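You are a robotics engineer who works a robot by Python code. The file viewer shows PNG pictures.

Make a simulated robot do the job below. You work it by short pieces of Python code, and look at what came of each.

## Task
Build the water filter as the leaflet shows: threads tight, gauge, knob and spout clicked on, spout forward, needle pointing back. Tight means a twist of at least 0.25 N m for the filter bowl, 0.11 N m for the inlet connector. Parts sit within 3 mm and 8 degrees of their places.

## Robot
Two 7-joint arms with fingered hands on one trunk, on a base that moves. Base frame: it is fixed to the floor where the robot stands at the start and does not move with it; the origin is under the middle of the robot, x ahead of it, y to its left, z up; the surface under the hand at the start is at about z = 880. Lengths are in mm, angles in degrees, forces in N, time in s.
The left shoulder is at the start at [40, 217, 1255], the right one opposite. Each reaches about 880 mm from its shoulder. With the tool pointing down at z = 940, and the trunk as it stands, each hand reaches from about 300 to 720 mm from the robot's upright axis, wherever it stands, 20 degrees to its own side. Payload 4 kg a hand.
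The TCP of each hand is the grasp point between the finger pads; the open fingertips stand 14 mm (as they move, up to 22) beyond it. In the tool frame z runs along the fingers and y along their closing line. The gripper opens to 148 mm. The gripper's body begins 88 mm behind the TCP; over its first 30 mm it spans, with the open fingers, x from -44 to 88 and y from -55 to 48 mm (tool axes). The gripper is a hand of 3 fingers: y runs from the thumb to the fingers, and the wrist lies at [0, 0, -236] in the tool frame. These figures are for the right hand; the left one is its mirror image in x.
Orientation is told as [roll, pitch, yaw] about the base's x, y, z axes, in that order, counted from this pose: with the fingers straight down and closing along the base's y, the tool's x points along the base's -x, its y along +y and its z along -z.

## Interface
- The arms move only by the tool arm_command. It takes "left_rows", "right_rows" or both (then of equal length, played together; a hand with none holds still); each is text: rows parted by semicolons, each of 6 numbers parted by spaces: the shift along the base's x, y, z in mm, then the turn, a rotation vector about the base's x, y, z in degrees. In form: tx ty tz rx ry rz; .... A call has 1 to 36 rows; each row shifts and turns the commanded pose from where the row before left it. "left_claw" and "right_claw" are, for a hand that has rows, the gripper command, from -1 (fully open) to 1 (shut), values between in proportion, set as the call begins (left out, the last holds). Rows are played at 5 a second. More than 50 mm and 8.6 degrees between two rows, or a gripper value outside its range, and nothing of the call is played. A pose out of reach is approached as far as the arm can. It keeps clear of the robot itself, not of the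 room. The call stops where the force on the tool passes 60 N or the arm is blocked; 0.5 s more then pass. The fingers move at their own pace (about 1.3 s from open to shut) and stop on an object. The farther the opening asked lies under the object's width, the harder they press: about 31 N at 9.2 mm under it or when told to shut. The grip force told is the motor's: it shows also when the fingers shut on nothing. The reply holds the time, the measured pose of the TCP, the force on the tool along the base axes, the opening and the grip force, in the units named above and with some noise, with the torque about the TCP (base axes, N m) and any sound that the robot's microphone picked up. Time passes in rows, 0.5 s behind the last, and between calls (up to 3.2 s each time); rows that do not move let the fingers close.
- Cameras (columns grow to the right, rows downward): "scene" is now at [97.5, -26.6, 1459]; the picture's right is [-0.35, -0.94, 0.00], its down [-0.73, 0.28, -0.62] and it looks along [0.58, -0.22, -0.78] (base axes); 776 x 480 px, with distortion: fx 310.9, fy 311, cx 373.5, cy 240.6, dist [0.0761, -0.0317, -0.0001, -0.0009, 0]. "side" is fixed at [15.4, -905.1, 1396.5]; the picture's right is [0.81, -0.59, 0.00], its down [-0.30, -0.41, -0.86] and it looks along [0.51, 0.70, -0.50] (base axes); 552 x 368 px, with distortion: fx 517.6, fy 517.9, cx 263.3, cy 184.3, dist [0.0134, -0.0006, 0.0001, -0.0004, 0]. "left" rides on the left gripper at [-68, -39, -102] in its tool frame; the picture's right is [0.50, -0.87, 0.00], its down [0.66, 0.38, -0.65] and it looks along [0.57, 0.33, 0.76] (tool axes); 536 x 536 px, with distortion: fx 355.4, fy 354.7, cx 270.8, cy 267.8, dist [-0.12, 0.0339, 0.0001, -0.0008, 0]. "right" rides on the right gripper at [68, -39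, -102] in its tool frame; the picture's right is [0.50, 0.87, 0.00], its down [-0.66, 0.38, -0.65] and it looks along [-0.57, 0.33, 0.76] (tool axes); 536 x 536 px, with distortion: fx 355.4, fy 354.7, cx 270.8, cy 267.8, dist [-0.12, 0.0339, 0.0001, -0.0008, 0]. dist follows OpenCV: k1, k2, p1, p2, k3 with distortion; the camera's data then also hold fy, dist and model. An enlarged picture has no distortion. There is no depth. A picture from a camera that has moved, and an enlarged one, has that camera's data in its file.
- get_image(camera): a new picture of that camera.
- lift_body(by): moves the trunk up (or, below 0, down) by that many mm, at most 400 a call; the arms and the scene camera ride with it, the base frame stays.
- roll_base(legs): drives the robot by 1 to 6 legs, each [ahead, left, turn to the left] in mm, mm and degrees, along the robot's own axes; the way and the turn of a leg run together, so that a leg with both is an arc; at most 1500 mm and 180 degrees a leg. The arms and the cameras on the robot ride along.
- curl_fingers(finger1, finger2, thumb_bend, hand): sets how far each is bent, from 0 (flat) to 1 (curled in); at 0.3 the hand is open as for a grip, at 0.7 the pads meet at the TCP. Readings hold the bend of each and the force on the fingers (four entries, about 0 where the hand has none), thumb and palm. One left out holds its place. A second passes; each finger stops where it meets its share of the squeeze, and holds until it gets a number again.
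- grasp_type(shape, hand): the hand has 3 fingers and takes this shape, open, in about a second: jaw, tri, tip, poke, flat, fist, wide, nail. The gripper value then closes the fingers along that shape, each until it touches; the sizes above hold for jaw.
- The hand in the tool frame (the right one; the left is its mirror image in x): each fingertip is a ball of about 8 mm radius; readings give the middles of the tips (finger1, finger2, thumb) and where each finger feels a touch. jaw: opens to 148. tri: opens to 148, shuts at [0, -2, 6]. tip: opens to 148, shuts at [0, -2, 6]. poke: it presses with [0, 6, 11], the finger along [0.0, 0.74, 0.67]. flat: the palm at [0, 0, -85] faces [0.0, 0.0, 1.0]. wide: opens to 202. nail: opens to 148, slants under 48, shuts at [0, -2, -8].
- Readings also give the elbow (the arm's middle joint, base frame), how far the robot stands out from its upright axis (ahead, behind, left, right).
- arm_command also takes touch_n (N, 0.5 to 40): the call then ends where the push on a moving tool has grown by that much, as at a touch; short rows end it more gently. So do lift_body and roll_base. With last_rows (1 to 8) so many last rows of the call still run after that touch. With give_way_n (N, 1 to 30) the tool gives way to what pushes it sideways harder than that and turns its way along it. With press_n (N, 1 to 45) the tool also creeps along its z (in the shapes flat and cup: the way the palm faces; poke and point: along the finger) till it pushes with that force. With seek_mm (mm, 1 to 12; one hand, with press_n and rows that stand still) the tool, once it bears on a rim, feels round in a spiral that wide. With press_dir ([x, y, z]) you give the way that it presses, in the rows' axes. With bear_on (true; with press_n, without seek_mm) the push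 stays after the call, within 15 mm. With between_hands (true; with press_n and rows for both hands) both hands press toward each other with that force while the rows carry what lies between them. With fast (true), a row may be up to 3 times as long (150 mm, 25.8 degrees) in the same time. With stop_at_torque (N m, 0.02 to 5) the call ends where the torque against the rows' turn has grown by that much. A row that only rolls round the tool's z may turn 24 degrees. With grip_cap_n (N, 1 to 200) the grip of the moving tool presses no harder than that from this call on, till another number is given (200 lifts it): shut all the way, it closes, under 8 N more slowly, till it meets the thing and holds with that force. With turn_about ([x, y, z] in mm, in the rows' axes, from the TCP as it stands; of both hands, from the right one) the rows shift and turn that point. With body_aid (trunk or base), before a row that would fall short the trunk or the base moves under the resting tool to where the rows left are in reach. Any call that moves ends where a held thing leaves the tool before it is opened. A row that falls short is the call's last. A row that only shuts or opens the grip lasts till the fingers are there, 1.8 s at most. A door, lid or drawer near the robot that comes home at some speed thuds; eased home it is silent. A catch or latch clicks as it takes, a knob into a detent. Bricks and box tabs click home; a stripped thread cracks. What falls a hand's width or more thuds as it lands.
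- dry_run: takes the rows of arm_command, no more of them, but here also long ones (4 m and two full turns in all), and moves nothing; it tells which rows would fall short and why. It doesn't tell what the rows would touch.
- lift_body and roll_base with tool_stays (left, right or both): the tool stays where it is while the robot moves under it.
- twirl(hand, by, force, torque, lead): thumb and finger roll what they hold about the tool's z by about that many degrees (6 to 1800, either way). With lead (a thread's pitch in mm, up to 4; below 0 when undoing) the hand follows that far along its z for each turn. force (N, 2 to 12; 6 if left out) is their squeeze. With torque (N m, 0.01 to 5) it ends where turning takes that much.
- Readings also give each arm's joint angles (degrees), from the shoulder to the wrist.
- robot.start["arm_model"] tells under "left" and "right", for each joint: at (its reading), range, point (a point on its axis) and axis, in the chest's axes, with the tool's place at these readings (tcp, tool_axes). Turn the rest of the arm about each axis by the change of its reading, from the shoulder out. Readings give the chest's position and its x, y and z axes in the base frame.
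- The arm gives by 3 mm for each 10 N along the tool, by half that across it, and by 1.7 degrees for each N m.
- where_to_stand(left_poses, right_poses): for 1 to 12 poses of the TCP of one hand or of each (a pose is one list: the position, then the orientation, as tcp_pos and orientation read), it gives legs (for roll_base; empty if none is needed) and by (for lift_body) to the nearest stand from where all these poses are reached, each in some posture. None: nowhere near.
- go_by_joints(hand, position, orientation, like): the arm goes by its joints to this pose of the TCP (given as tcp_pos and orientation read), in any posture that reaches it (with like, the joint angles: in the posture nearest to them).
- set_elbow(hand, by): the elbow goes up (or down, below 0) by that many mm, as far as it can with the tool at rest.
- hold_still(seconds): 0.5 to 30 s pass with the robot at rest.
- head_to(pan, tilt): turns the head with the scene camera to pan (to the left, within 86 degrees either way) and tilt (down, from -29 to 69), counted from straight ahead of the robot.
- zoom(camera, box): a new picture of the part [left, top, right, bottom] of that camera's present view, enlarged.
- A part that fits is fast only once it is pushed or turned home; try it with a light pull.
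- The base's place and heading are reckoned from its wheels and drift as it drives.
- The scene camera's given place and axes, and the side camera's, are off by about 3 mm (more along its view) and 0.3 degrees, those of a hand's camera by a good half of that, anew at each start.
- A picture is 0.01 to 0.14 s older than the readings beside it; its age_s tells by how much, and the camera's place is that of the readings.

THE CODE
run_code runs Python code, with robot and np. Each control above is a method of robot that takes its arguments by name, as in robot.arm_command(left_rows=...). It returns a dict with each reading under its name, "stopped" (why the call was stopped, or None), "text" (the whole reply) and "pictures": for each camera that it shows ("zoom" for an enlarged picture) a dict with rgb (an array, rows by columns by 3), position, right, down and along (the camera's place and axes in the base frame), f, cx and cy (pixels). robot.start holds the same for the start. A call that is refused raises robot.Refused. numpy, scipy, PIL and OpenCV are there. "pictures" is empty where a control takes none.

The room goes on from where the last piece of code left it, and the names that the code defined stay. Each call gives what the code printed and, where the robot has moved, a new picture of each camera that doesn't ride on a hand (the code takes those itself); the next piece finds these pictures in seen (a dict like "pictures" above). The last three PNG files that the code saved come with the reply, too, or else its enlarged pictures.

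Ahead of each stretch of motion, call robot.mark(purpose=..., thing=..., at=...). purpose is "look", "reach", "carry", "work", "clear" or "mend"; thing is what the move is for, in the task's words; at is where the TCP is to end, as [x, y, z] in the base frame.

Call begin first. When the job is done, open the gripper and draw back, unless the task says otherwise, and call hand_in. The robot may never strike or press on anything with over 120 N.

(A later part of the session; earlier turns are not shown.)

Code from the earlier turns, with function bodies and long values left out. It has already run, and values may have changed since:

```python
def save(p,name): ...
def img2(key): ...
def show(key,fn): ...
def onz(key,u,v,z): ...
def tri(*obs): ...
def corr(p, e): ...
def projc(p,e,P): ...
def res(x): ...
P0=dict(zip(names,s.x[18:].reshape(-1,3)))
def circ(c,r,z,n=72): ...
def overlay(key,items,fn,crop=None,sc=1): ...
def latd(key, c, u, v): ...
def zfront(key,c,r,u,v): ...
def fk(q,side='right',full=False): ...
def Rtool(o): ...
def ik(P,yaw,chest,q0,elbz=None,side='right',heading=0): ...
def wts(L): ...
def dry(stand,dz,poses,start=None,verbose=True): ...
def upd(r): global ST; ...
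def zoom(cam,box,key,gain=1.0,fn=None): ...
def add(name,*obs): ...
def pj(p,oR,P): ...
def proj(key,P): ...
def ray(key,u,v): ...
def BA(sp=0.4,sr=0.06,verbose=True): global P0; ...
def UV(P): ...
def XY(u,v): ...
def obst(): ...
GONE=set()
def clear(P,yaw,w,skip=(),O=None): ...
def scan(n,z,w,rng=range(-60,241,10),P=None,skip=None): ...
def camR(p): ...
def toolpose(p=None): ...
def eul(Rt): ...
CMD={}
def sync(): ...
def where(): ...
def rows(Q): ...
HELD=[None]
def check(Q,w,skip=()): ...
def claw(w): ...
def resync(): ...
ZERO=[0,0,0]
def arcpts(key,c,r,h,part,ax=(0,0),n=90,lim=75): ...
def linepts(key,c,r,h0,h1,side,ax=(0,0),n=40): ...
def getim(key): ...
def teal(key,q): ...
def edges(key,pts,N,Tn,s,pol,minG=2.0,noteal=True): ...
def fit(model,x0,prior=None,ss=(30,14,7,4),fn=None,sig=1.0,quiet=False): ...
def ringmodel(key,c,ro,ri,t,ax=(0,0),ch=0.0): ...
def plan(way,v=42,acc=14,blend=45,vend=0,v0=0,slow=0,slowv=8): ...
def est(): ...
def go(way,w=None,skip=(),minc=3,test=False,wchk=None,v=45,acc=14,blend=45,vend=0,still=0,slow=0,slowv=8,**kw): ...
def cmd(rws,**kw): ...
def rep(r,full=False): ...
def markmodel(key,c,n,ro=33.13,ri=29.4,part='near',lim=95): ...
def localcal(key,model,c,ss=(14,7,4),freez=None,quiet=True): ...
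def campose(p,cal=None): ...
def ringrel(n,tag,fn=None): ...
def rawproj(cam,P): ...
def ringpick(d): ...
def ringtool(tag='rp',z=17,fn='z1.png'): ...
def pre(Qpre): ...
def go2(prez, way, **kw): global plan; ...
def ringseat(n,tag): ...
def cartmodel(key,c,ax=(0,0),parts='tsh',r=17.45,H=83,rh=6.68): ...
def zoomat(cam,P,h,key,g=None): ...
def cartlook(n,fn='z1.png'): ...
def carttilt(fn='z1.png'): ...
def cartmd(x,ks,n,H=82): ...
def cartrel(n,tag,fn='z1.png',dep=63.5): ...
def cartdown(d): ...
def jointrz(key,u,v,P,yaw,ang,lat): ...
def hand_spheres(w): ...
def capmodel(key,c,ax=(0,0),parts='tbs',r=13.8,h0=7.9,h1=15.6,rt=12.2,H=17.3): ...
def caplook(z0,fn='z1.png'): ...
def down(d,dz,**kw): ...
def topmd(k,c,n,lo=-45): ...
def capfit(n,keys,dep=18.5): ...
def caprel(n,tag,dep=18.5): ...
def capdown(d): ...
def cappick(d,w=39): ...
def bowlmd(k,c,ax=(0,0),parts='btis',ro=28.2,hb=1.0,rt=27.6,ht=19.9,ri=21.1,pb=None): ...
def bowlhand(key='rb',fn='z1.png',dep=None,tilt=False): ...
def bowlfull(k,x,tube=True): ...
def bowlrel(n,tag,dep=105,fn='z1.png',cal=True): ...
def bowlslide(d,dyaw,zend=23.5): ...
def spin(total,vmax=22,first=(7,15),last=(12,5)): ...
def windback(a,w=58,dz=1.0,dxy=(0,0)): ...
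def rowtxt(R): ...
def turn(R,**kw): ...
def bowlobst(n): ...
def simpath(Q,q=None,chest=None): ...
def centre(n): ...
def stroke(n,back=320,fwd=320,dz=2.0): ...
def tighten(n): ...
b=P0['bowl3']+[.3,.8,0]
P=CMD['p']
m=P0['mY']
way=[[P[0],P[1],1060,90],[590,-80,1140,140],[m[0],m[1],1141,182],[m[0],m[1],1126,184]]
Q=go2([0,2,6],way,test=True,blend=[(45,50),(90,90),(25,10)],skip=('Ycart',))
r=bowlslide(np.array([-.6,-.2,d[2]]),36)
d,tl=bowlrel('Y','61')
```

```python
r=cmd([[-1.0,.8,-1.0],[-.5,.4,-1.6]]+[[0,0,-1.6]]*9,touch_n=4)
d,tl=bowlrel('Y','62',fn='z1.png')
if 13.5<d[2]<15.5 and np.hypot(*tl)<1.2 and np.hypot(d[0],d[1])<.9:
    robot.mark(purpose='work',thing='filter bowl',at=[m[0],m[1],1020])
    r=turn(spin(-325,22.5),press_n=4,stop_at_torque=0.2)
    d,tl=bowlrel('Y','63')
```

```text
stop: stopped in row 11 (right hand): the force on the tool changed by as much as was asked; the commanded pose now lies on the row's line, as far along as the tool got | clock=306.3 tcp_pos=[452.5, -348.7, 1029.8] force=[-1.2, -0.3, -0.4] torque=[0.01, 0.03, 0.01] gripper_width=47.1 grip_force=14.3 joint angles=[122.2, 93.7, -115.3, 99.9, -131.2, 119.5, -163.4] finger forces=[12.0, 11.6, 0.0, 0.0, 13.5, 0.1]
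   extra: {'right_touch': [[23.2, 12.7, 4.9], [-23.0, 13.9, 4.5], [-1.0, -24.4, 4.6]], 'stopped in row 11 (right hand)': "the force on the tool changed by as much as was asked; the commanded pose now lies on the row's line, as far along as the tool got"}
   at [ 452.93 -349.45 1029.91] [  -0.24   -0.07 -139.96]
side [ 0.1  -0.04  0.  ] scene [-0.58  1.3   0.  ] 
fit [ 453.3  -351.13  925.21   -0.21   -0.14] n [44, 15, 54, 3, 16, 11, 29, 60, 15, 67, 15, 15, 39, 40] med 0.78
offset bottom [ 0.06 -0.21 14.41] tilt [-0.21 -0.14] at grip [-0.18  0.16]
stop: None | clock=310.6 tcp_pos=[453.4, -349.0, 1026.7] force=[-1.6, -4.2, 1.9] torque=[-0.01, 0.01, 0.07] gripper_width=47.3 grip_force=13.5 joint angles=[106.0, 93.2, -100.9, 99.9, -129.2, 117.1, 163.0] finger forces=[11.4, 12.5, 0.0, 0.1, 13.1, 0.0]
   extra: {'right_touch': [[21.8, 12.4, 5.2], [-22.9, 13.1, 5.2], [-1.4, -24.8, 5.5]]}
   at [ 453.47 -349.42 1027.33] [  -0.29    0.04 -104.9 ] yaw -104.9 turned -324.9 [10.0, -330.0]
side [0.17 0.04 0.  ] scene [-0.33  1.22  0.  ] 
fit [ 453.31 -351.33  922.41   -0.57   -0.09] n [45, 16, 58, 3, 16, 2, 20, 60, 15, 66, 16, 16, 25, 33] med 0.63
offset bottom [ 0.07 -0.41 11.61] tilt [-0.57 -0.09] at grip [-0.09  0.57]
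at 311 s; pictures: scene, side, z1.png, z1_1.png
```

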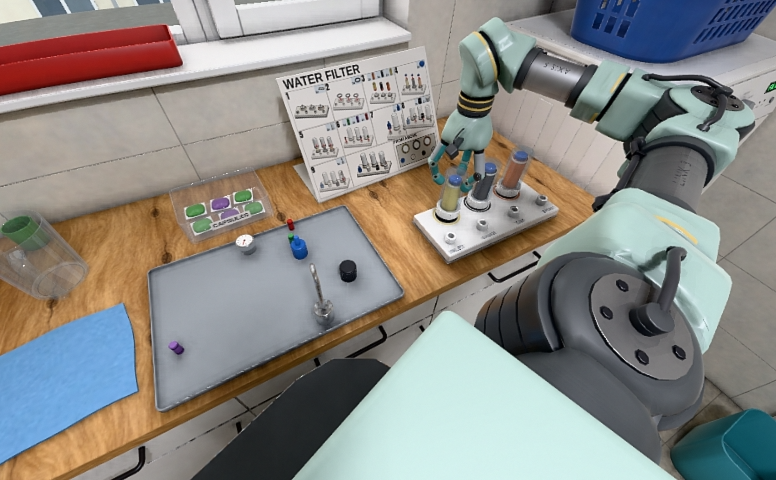

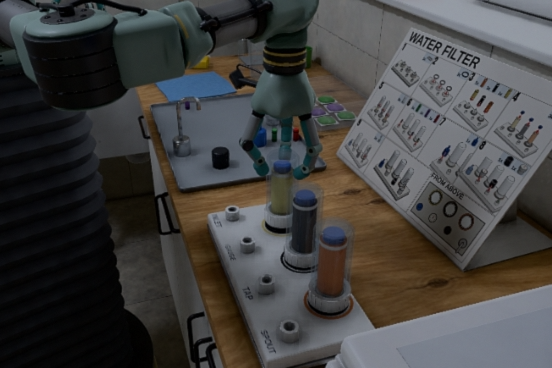

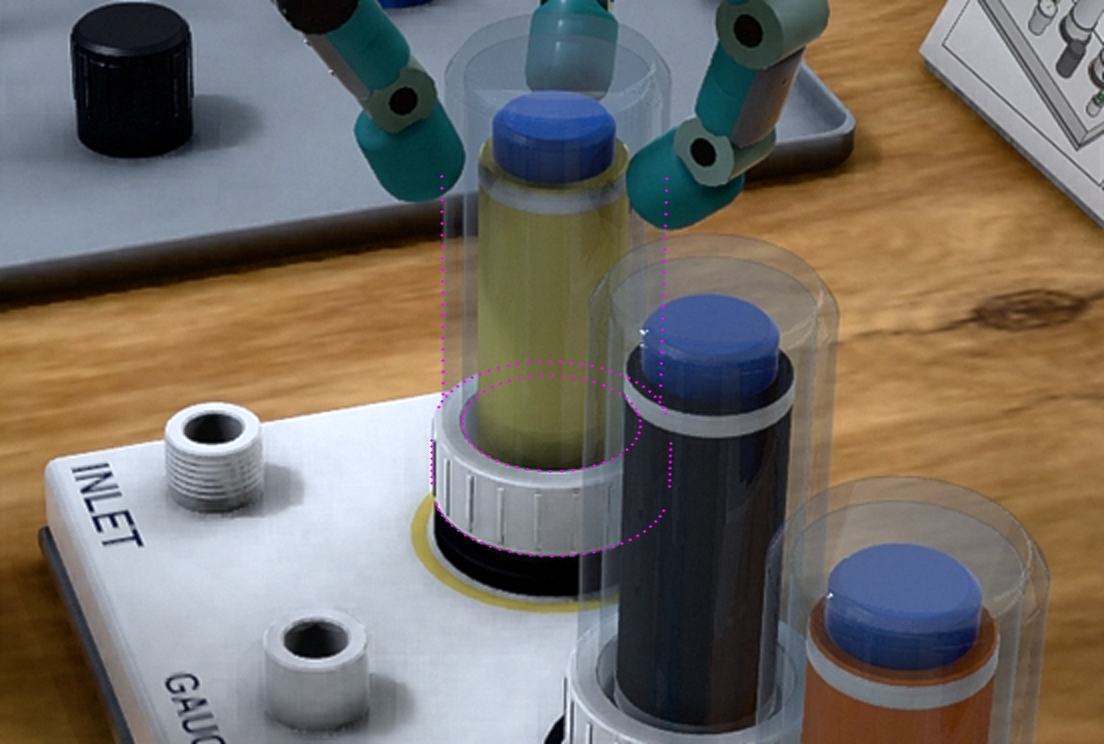

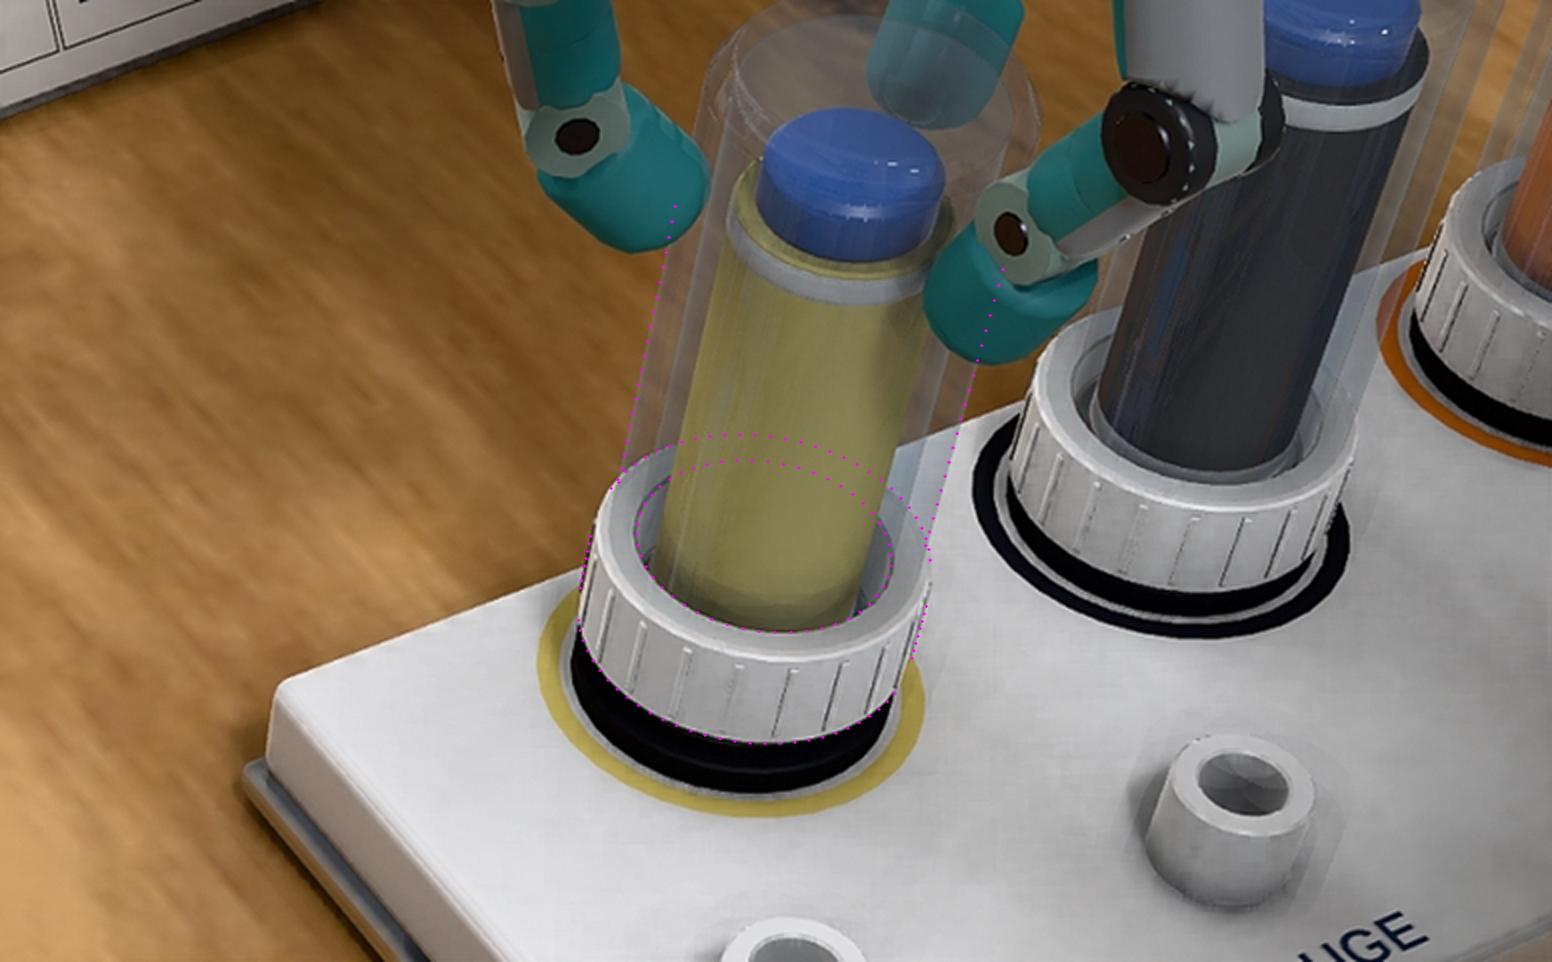

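```python
r=stroke('Y');assert not r['stopped']
d,tl=bowlrel('Y','64',dep=CMD['p'][2]-920,fn=None);assert 8.4<d[2]<9.7
r=stroke('Y',318,318);assert not r['stopped']
d,tl=bowlrel('Y','65',dep=CMD['p'][2]-917.3,fn=None);assert 5.9<d[2]<6.9
r=tighten('Y')
d,tl=bowlrel('Y','66',dep=CMD['p'][2]-916.1)
```

```text
stop: None | clock=315.4 tcp_pos=[452.9, -349.8, 1028.6] force=[0.7, -0.8, 0.0] torque=[-0.01, 0.0, 0.0] gripper_width=56.2 grip_force=0.0 joint angles=[86.3, 93.2, -81.7, 99.9, -127.4, 115.7, -156.6] finger forces=[0.0, 0.1, 0.1, 0.1, 0.1, 0.0]
   at [ 453.52 -350.21 1028.52] [  -0.21    0.02 -144.81] yaw 215.2 turned 320.1 [330.0, -10.0]
stop: None | clock=321.1 tcp_pos=[454.4, -350.0, 1023.5] force=[-1.5, 0.1, 2.3] torque=[-0.01, -0.03, 0.04] gripper_width=46.2 grip_force=12.0 joint angles=[77.1, 93.2, -73.9, 99.8, -126.4, 114.2, 164.5] finger forces=[10.8, 11.7, 0.1, 0.1, 10.3, 0.0]
   extra: {'right_touch': [[20.8, 13.1, 5.4], [-23.9, 12.6, 6.3], [-0.3, -25.6, 4.9]]}
   at [ 453.63 -350.34 1023.55] [  -0.43   -0.16 -104.99] yaw -105.0 turned -320.2 [0.0, -330.0]
side [ 0.11 -0.02  0.  ] scene [-0.35  1.1   0.  ] 
fit [ 453.47 -351.47  919.72   -0.82   -0.31] n [45, 13, 46, 2, 16, 2, 23, 60, 15, 68, 15, 14, 26, 34] med 0.79
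offset bottom [ 0.23 -0.55  8.92] tilt [-0.82 -0.31] at grip [-0.3   0.86]
stop: None | clock=325.9 tcp_pos=[453.7, -350.4, 1025.3] force=[0.7, -1.1, 0.4] torque=[0.01, 0.0, 0.0] gripper_width=57.2 grip_force=0.1 joint angles=[59.3, 93.7, -56.7, 99.5, -124.5, 112.9, -153.4] finger forces=[0.0, 0.0, 0.0, 0.1, 0.0, 0.1]
   at [ 453.25 -350.66 1025.59] [  -0.39   -0.12 -146.75] yaw 213.3 turned 318.2 [320.0, -20.0]
stop: None | clock=331.4 tcp_pos=[453.1, -349.6, 1021.3] force=[-0.5, -0.7, 3.7] torque=[0.0, 0.08, 0.06] gripper_width=48.3 grip_force=12.0 joint angles=[58.3, 93.7, -56.5, 99.7, -124.3, 111.8, 165.7] finger forces=[10.2, 11.4, 0.0, 0.0, 10.6, 0.1]
   extra: {'right_touch': [[21.2, 13.7, 4.0], [-24.1, 11.2, 5.0], [0.9, -26.2, 4.7]]}
   at [ 453.01 -350.08 1021.18] [  -0.29   -0.3  -105.01] yaw -105.0 turned -318.3 [0.0, -340.0]
side [0.16 0.03 0.  ] scene [-0.56  1.44  0.  ] 
fit [ 453.2  -351.14  917.18   -0.31    0.02] n [45, 0, 49, 0, 16, 2, 22, 60, 15, 60, 15, 9, 25, 34] med 0.72
offset bottom [-0.04 -0.22  6.38] tilt [-0.31  0.02] at grip [-0.    0.33]
stop: None | clock=335.2 tcp_pos=[454.3, -351.1, 1022.9] force=[-0.8, -0.5, 0.1] torque=[-0.04, 0.01, 0.0] gripper_width=57.7 grip_force=0.1 joint angles=[45.7, 94.8, -45.0, 99.8, -121.9, 109.5, -58.7] finger forces=[0.0, 0.1, 0.1, 0.0, 0.1, 0.1]
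   at [ 453.57 -351.52 1023.38] [ -0.09  -0.2  120.23] yaw 120.2 turned 225.2 [230.0, -110.0]
stop: stopped in row 16 (right hand): the torque grew by the amount asked; the commanded pose is now the measured one | clock=340.5 tcp_pos=[454.3, -351.6, 1020.4] force=[0.4, 0.8, 2.2] torque=[0.04, -0.02, 0.29] gripper_width=47.6 grip_force=12.0 joint angles=[47.4, 94.2, -46.7, 99.5, -122.6, 110.1, 80.9] finger forces=[11.4, 10.4, 0.1, 0.0, 9.7, 0.0]
   extra: {'right_touch': [[22.9, 11.0, 5.8], [-19.9, 13.6, 4.7], [0.1, -25.3, 5.0]], 'stopped in row 16 (right hand)': 'the torque grew by the amount asked; the commanded pose is now the measured one'}
   at [ 453.95 -350.83 1019.73] [ -0.23   0.08 -19.58] yaw -19.6 turned -139.8 [90.0, -250.0]
side [ 0.13 -0.05  0.  ] scene [-0.61  1.31  0.  ] 
fit [ 453.3  -351.24  916.04   -0.42   -0.13] n [45, 0, 48, 0, 12, 7, 24, 60, 15, 66, 14, 16, 40, 40] med 0.7
offset bottom [ 0.06 -0.32  5.24] tilt [-0.42 -0.13] at grip [-0.16  0.4 ]
at 340 s; pictures: scene, side, z1.png, z1_1.png
```

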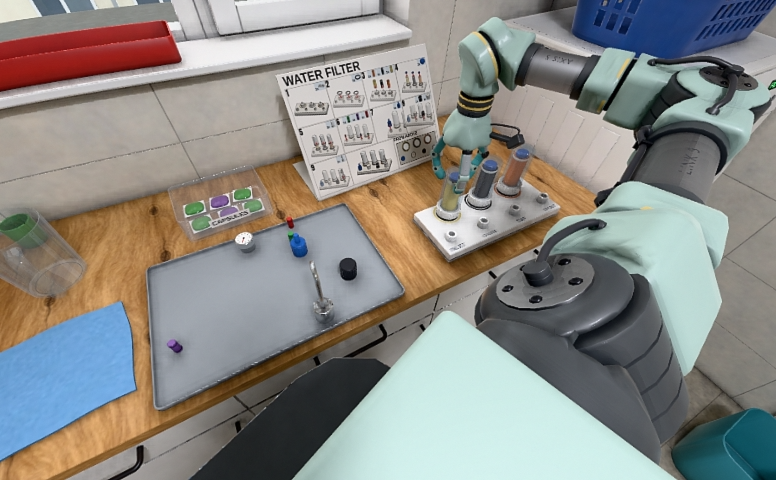

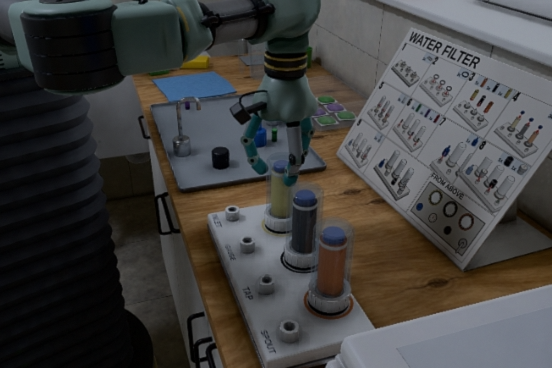

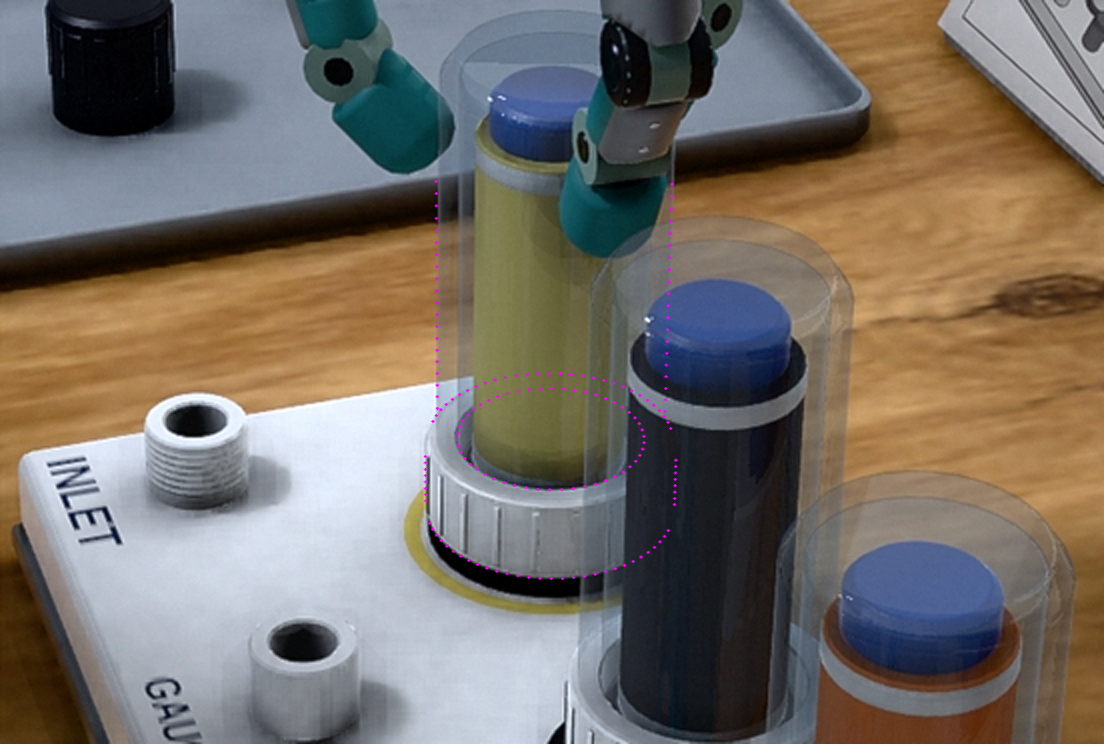

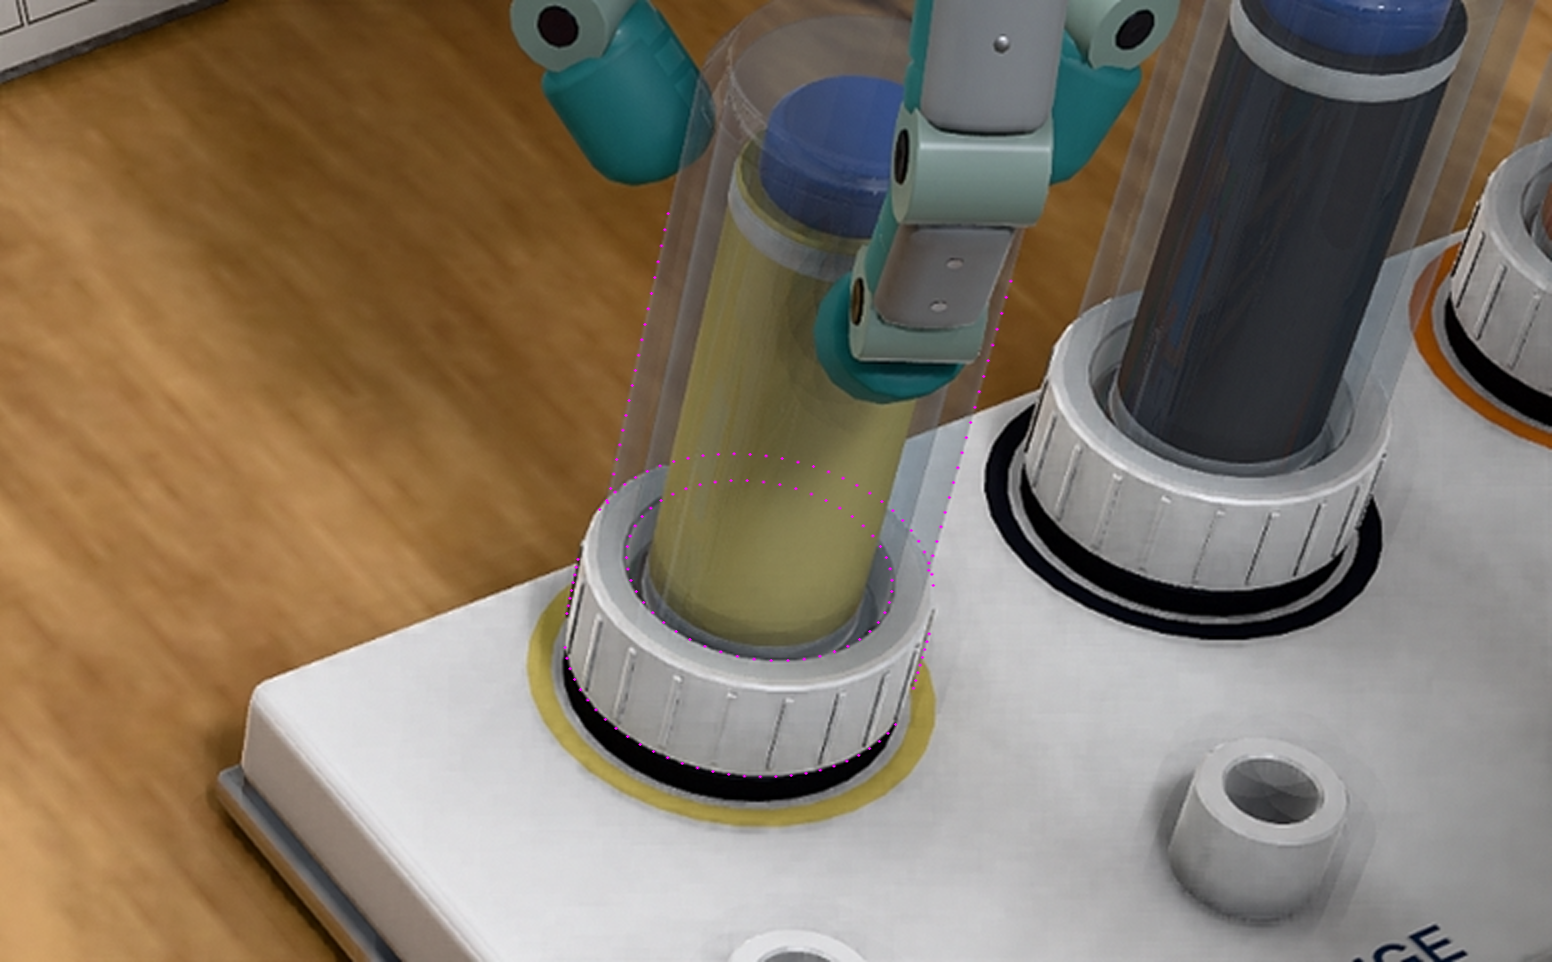

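```python
bowlobst('Y');HELD[0]=None
zoomat('scene',[670,-45,905],36,'sI');show('sI','z1.png')
zoom('scene',[365,95,435,140],'tmp',1.0,'z2.png')
zoom('side',[425,135,535,210],'tmp2',1.8,'z3.png')
```

```text
at 340 s; pictures: z1.png, z2.png, z3.png
```

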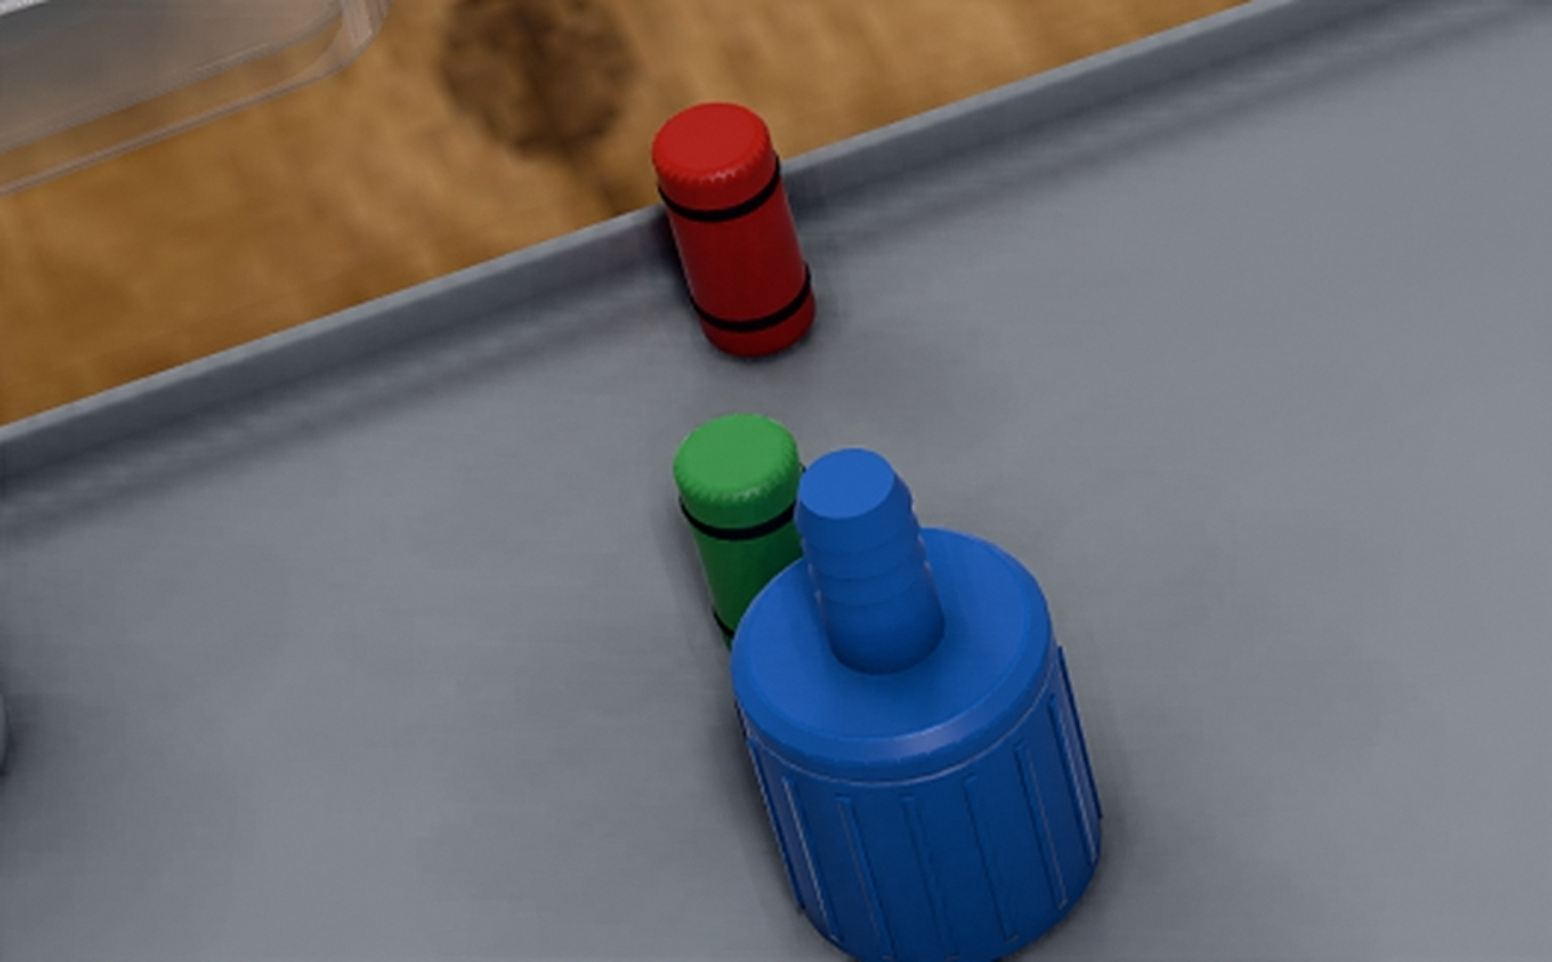

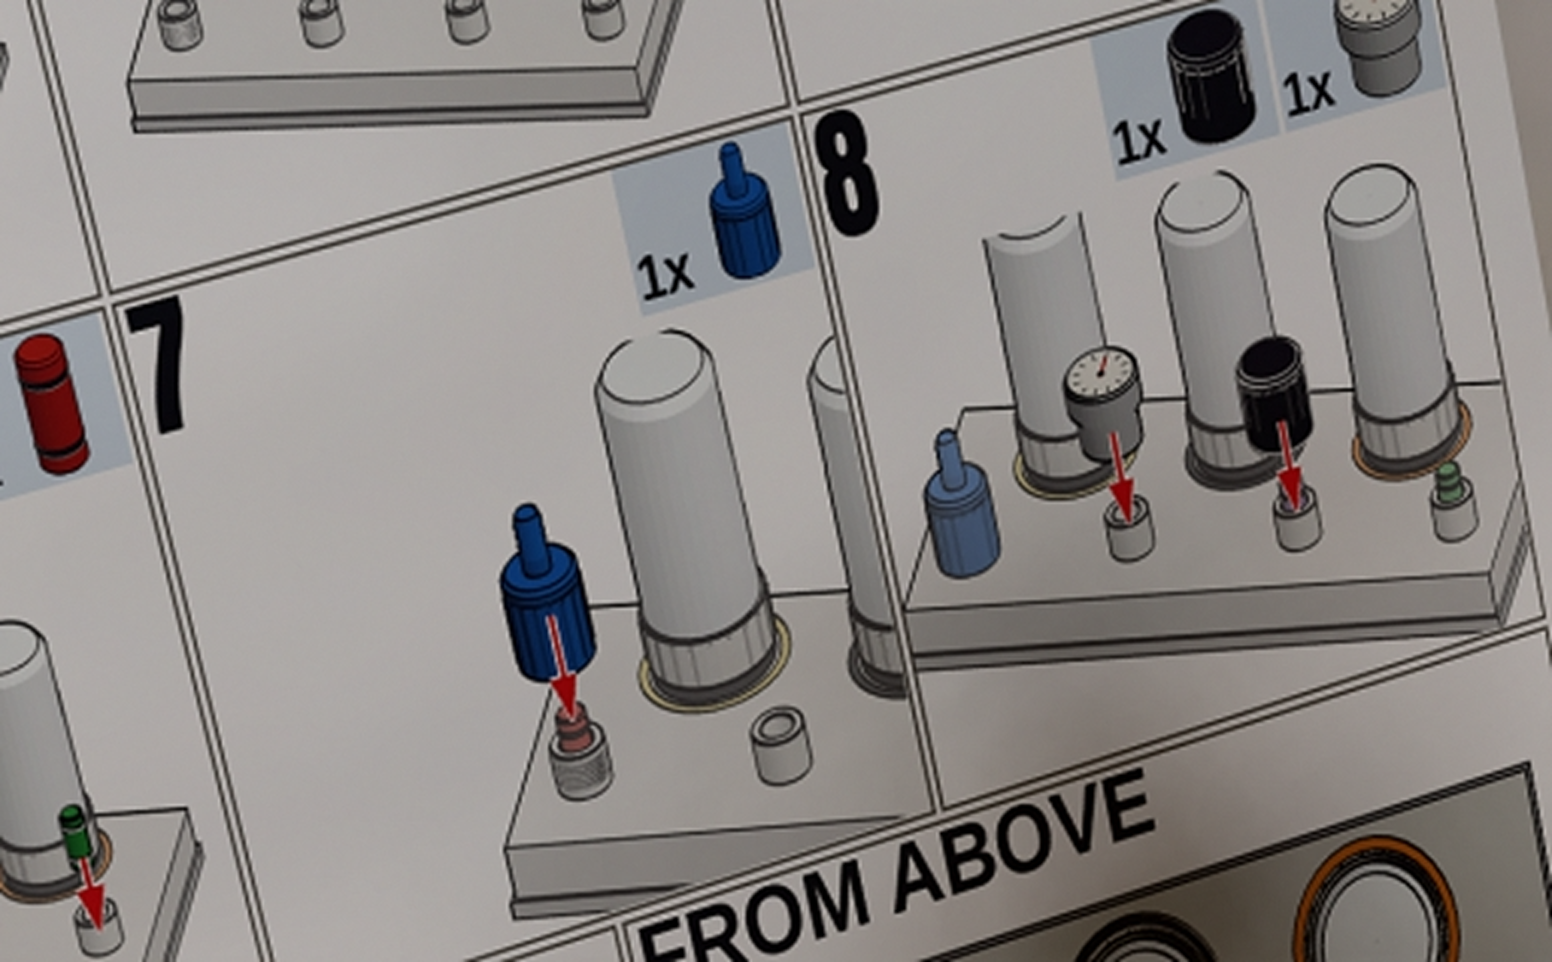

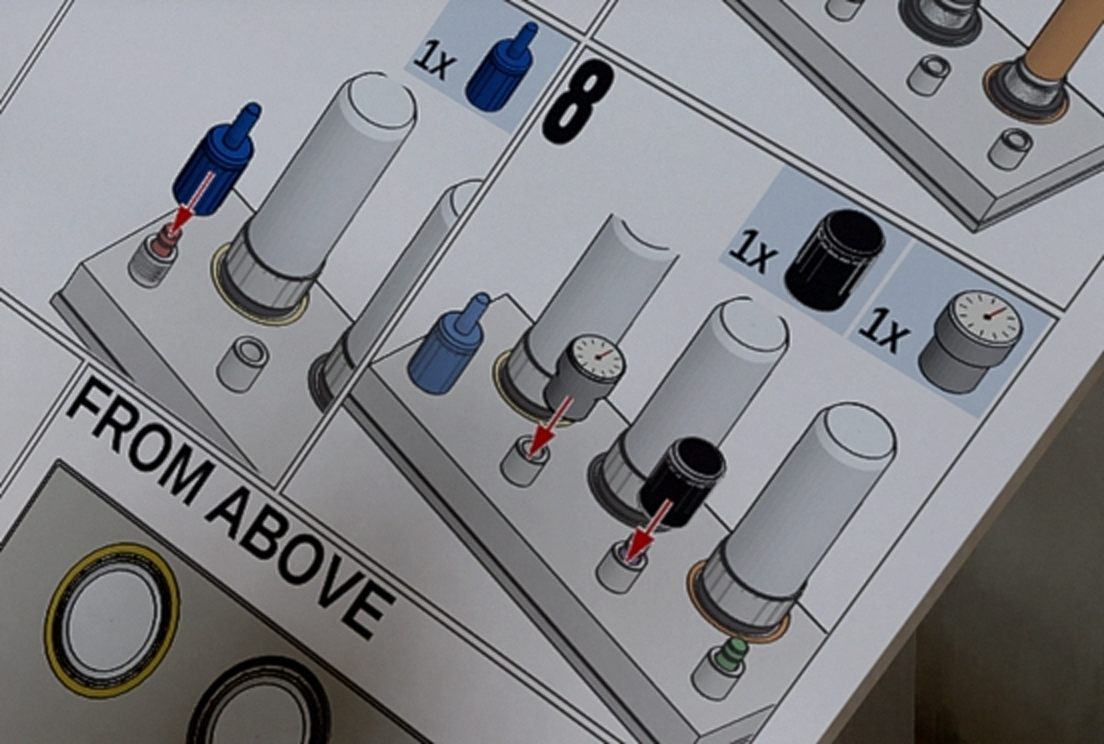

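```python
for n in ['red','green','purple']: scan(n,913.2,26,range(-120,121,10))
for n in ['inlet','tap','spoutP']: scan(n,942,26,range(-150,61,10))
for n in ['inlet','tap','spoutP']: scan(n,975,26,range(-150,61,10))
```

```text
red -120:5rim -110:5rim -100:5rim -90:6rim -80:6rim -70:6rim -60:7rim -50:4cas -40:0cas -30:1cas -20:4grn -10:0grn 0:-0grn 10:2grn 20:5rim 30:6rim 40:6rim 50:6rim 60:7rim 70:1cas 80:-3cas 90:-2cas 100:2cas 110:0grn 120:-0grn
green -120:-10con -110:-11con -100:-15con -90:-11con -80:-10con -70:-6con -60:-1con -50:2red -40:6red -30:4con -20:-2con -10:-7con 0:-12con 10:-13con 20:-14con 30:-13con 40:-12con 50:-7con 60:-2con 70:4con 80:8con 90:4con 100:-2con 110:-7con 120:-12con
purple -120:15rim -110:14rim -100:12rim -90:12rim -80:11rim -70:11rim -60:12rim -50:13rim -40:14rim -30:16rim -20:19rim -10:17rim 0:15rim 10:14rim 20:12rim 30:12rim 40:11rim 50:11rim 60:12rim 70:13rim 80:14rim 90:16rim 100:19rim 110:18rim 120:16rim
inlet -150:17Yct -140:16Yct -130:17Yct -120:17Yct -110:12Yct -100:5Yct -90:-0Yct -80:-2Yct -70:-1Yct -60:4Yct -50:11Yct -40:17Yct -30:17Yct -20:16Yct -10:17Yct 0:17Yct 10:11Yct 20:3Yct 30:-3Yct 40:-5Yct 50:-4Yct 60:2Yct
tap -150:4Kct -140:0Kct -130:0Kct -120:4Kct -110:10Kct -100:6Oct -90:2Oct -80:0Oct -70:3Oct -60:8Oct -50:15Oct -40:10Kct -30:4Kct -20:0Kct -10:0Kct 0:4Kct 10:10Kct 20:3Oct 30:-2Oct 40:-3Oct 50:-0Oct 60:6Oct
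spoutP -150:1Oct -140:-2Oct -130:-1Oct -120:3Oct -110:10Oct -100:17Oct -90:18Oct -80:16Oct -70:17Oct -60:18Oct -50:13Oct -40:6Oct -30:1Oct -20:-2Oct -10:-1Oct 0:3Oct 10:10Oct 20:17Oct 30:18Oct 40:16Oct 50:17Oct 60:18Oct
inlet -150:27Yct -140:36Yct -130:29Yct -120:20Yct -110:12Yct -100:5Yct -90:-0Yct -80:-2Yct -70:-1Yct -60:4Yct -50:11Yct -40:19Yct -30:27Yct -20:36Yct -10:28Yct 0:19Yct 10:11Yct 20:3Yct 30:-3Yct 40:-5Yct 50:-4Yct 60:2Yct
tap -150:4Kct -140:0Kct -130:0Kct -120:4Kct -110:10Kct -100:6Oct -90:2Oct -80:0Oct -70:3Oct -60:8Oct -50:15Oct -40:10Kct -30:4Kct -20:0Kct -10:0Kct 0:4Kct 10:10Kct 20:3Oct 30:-2Oct 40:-3Oct 50:-0Oct 60:6Oct
spoutP -150:1Oct -140:-2Oct -130:-1Oct -120:3Oct -110:10Oct -100:18Oct -90:26Oct -80:34Oct -70:30Oct -60:22Oct -50:13Oct -40:6Oct -30:1Oct -20:-2Oct -10:-1Oct 0:3Oct 10:10Oct 20:18Oct 30:26Oct 40:34Oct 50:30Oct 60:21Oct
at 340 s; pictures: none, as the robot has not moved
```

```python
IPOL={'red':(-0.2,1,1),'green':(1,0,1),'purple':(0.3,1,0.1)}
def insmd(k,c,n,ax=(0,0),parts='tsb',r=6.6,H=29.0,rt=5.9,ht=None,s0=1.5,s1=None,hr=None):
    pol=IPOL[n];M=[]
    if 't' in parts: M.append((k,arcpts(k,c,rt,H-.4 if ht is None else ht,'far',ax,n=30,lim=50),pol))
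    if 's' in parts: M+=[(k,linepts(k,c,r,s0,H-2 if s1 is None else s1,s,ax,n=30),pol) for s in (1,-1)]
    if 'b' in parts: M.append((k,arcpts(k,c,r-.3,0.8,'near',ax,n=30,lim=55),pol))
    return M
zoomat('side',[690,-55,900],25,'dI')
c=P0['red']
x=fit(lambda x:sum([insmd(k,x[:3],'red',r=x[3],H=x[4]) for k in ['sI','dI']],[]),[c[0],c[1],883.3,6.6,29],ss=(30,14,7,4),fn='z1.png')
c=P0['green']
x=fit(lambda x:insmd('sI',[x[0],x[1],883.3],'green',parts='t')+insmd('dI',[x[0],x[1],883.3],'green'),[c[0],c[1]],ss=(30,14,7,4))
```

```text
fit [702.03 -64.36 892.29   6.1   29.88] n [30, 28, 29, 30, 2, 0, 0, 0] med 0.45
fit [669.91 -43.08] n [25, 30, 30, 19, 0] med 0.82
at 340 s; pictures: z1.png, z1_1.png
```

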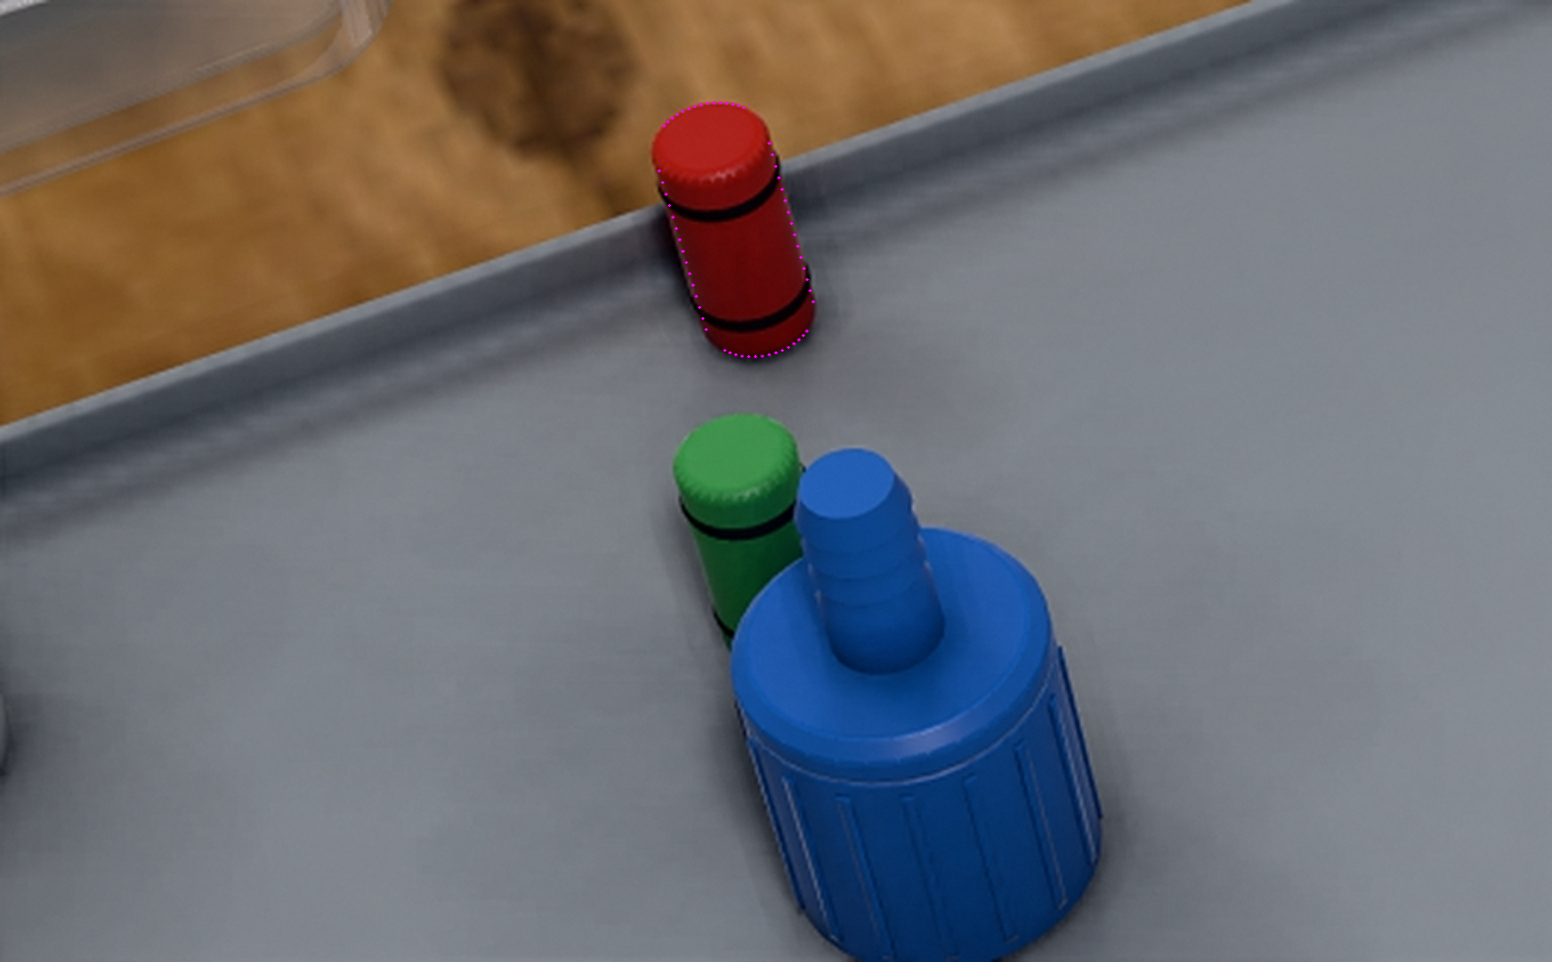

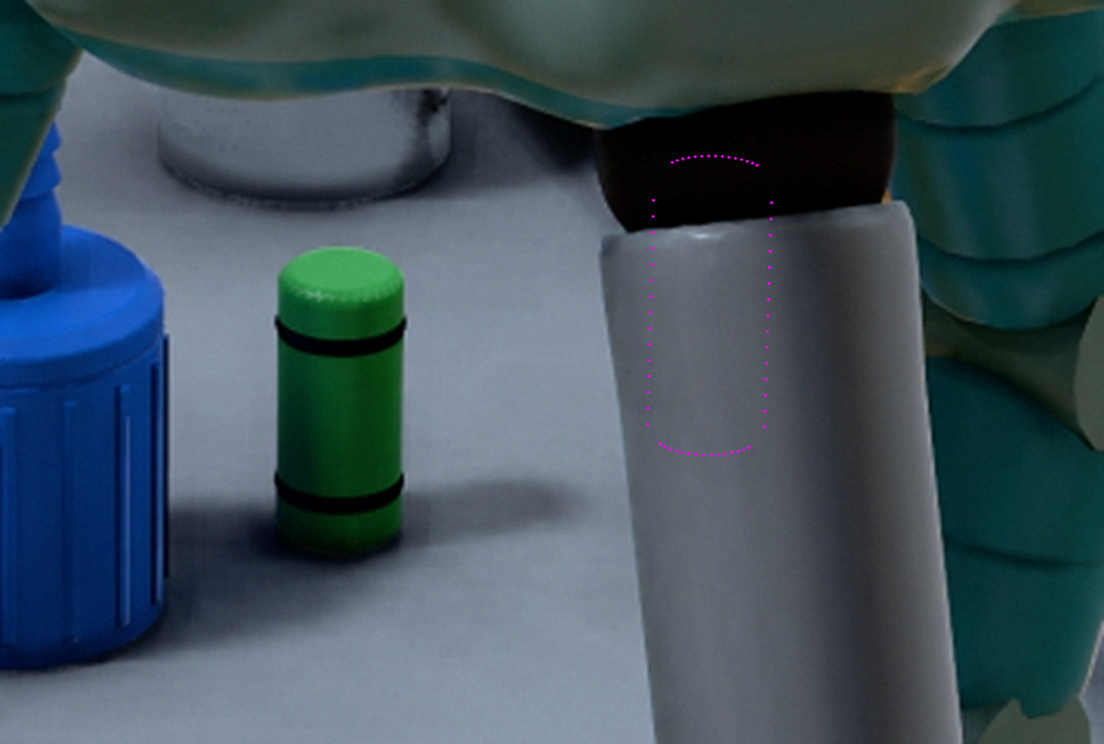

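```python
c=P0['red']
x=fit(lambda x:insmd('sI',[x[0],x[1],883.3],'red',r=x[2],H=x[3]),[c[0],c[1],6.6,29],ss=(30,14,7,4))
c=P0['green']
y=fit(lambda x:insmd('dI',[x[0],x[1],883.3],'green',parts='ts',r=x[2],H=x[3])+insmd('sI',[x[0],x[1],883.3],'green',parts='t',r=x[2],H=x[3]),[c[0],c[1],6.6,29],ss=(30,14,7,4))
b=P0['red'];P=CMD['p']
way=[[P[0],P[1],1066,-22],[560,-235,1050,-38],[b[0],b[1],975,-62],[b[0],b[1],933,-65]]
Q=go2([0],way,w=64,test=True,blend=[(16,35),60,(40,30)]);print(np.round(Q))
```

```text
fit [710.29 -68.2    6.2   30.45] n [30, 28, 27, 30] med 0.45
fit [670.42 -42.6    6.45  28.68] n [30, 30, 19, 30] med 0.42
rows 15 clear (5.2, 'Ycart', array([ 454., -351., 1020.,  -20.])) every row is in reach
[[ 454. -351. 1020.  -20.]
 [ 454. -351. 1020.  -20.]
 [ 454. -351. 1030.  -20.]
 [ 454. -350. 1053.  -21.]
 [ 477. -325. 1062.  -26.]
 [ 507. -292. 1058.  -30.]
 [ 538. -260. 1053.  -35.]
 [ 567. -227. 1044.  -39.]
 [ 597. -195. 1032.  -44.]
 [ 625. -164. 1018.  -48.]
 [ 654. -132. 1003.  -53.]
 [ 682. -101.  989.  -57.]
 [ 703.  -79.  974.  -61.]
 [ 710.  -70.  953.  -64.]
 [ 711.  -70.  938.  -65.]
 [ 711.  -70.  933.  -65.]]
at 340 s; pictures: scene, side
```

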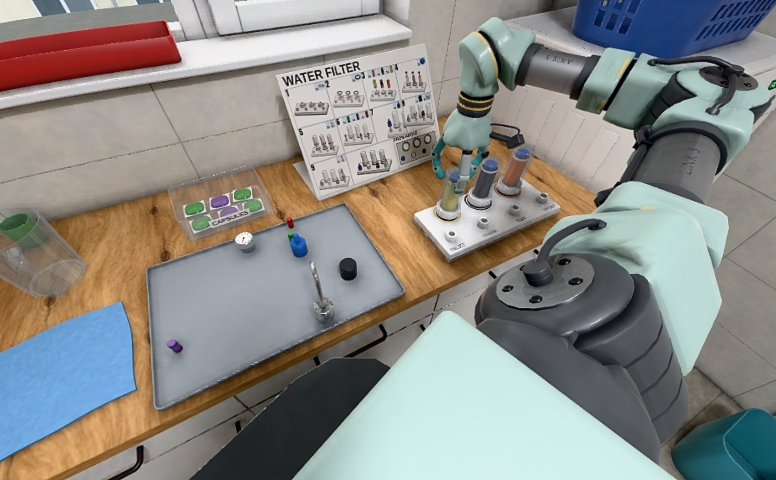

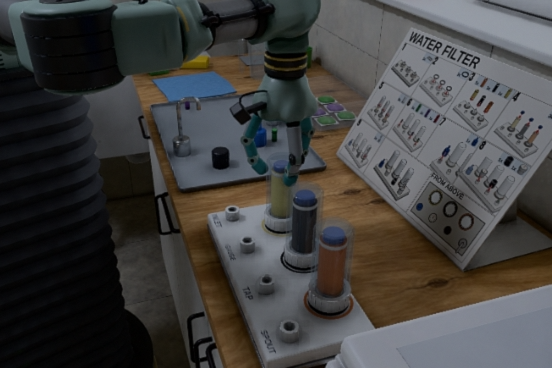

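```python
b=np.array([710.7,-69.2,0])
way=[[P[0],P[1],1066,-22],[560,-235,1050,-38],[b[0],b[1],975,-62],[b[0],b[1],933,-65]]
robot.mark(purpose='reach',thing='red insert',at=[b[0],b[1],913])
r=go2([0],way,w=64,blend=[(16,35),60,(40,30)])
def inslook(n,z0=883.3,fn='z1.png',box=[170,130,370,330],parts='tsb',pz=3,ss=(60,35,18,9,5),c=None):
    zoom('right',box,'ri',1.1);P,Rt=toolpose()
    c=P if c is None else c
    x=fit(lambda x:insmd('ri',x[:3],n,parts=parts,r=6.45),[c[0],c[1],z0],prior=[1e3,1e3,pz],ss=ss,fn=fn)
    print('rel',x[:3]-P,'tool',Rt.T@(x[:3]-P));return x[:3]-P
d=inslook('red')
```

```text
rows 16 clear (5.2, 'Ycart', array([ 454., -351., 1020.,  -20.])) every row is in reach
stop: None | clock=345.5 tcp_pos=[710.8, -68.4, 930.4] force=[0.3, 0.7, -0.1] torque=[-0.01, -0.01, 0.0] gripper_width=64.8 grip_force=0.0 joint angles=[70.7, 37.2, -65.3, 71.7, -149.3, 119.8, 145.6] finger forces=[0.1, 0.0, 0.0, 0.1, 0.0, 0.0]
   est [711.34 -68.89 931.87] aim [710.7 -69.2 933.  -65. ] [ -0.52   0.11 -65.81]
fit [711.17 -67.9  888.45] n [30, 30, 15, 30] med 0.49
rel [ -1.37   1.18 -43.76] tool [ 1.55 -0.36 43.77]
at 346 s; pictures: scene, side, z1.png
```

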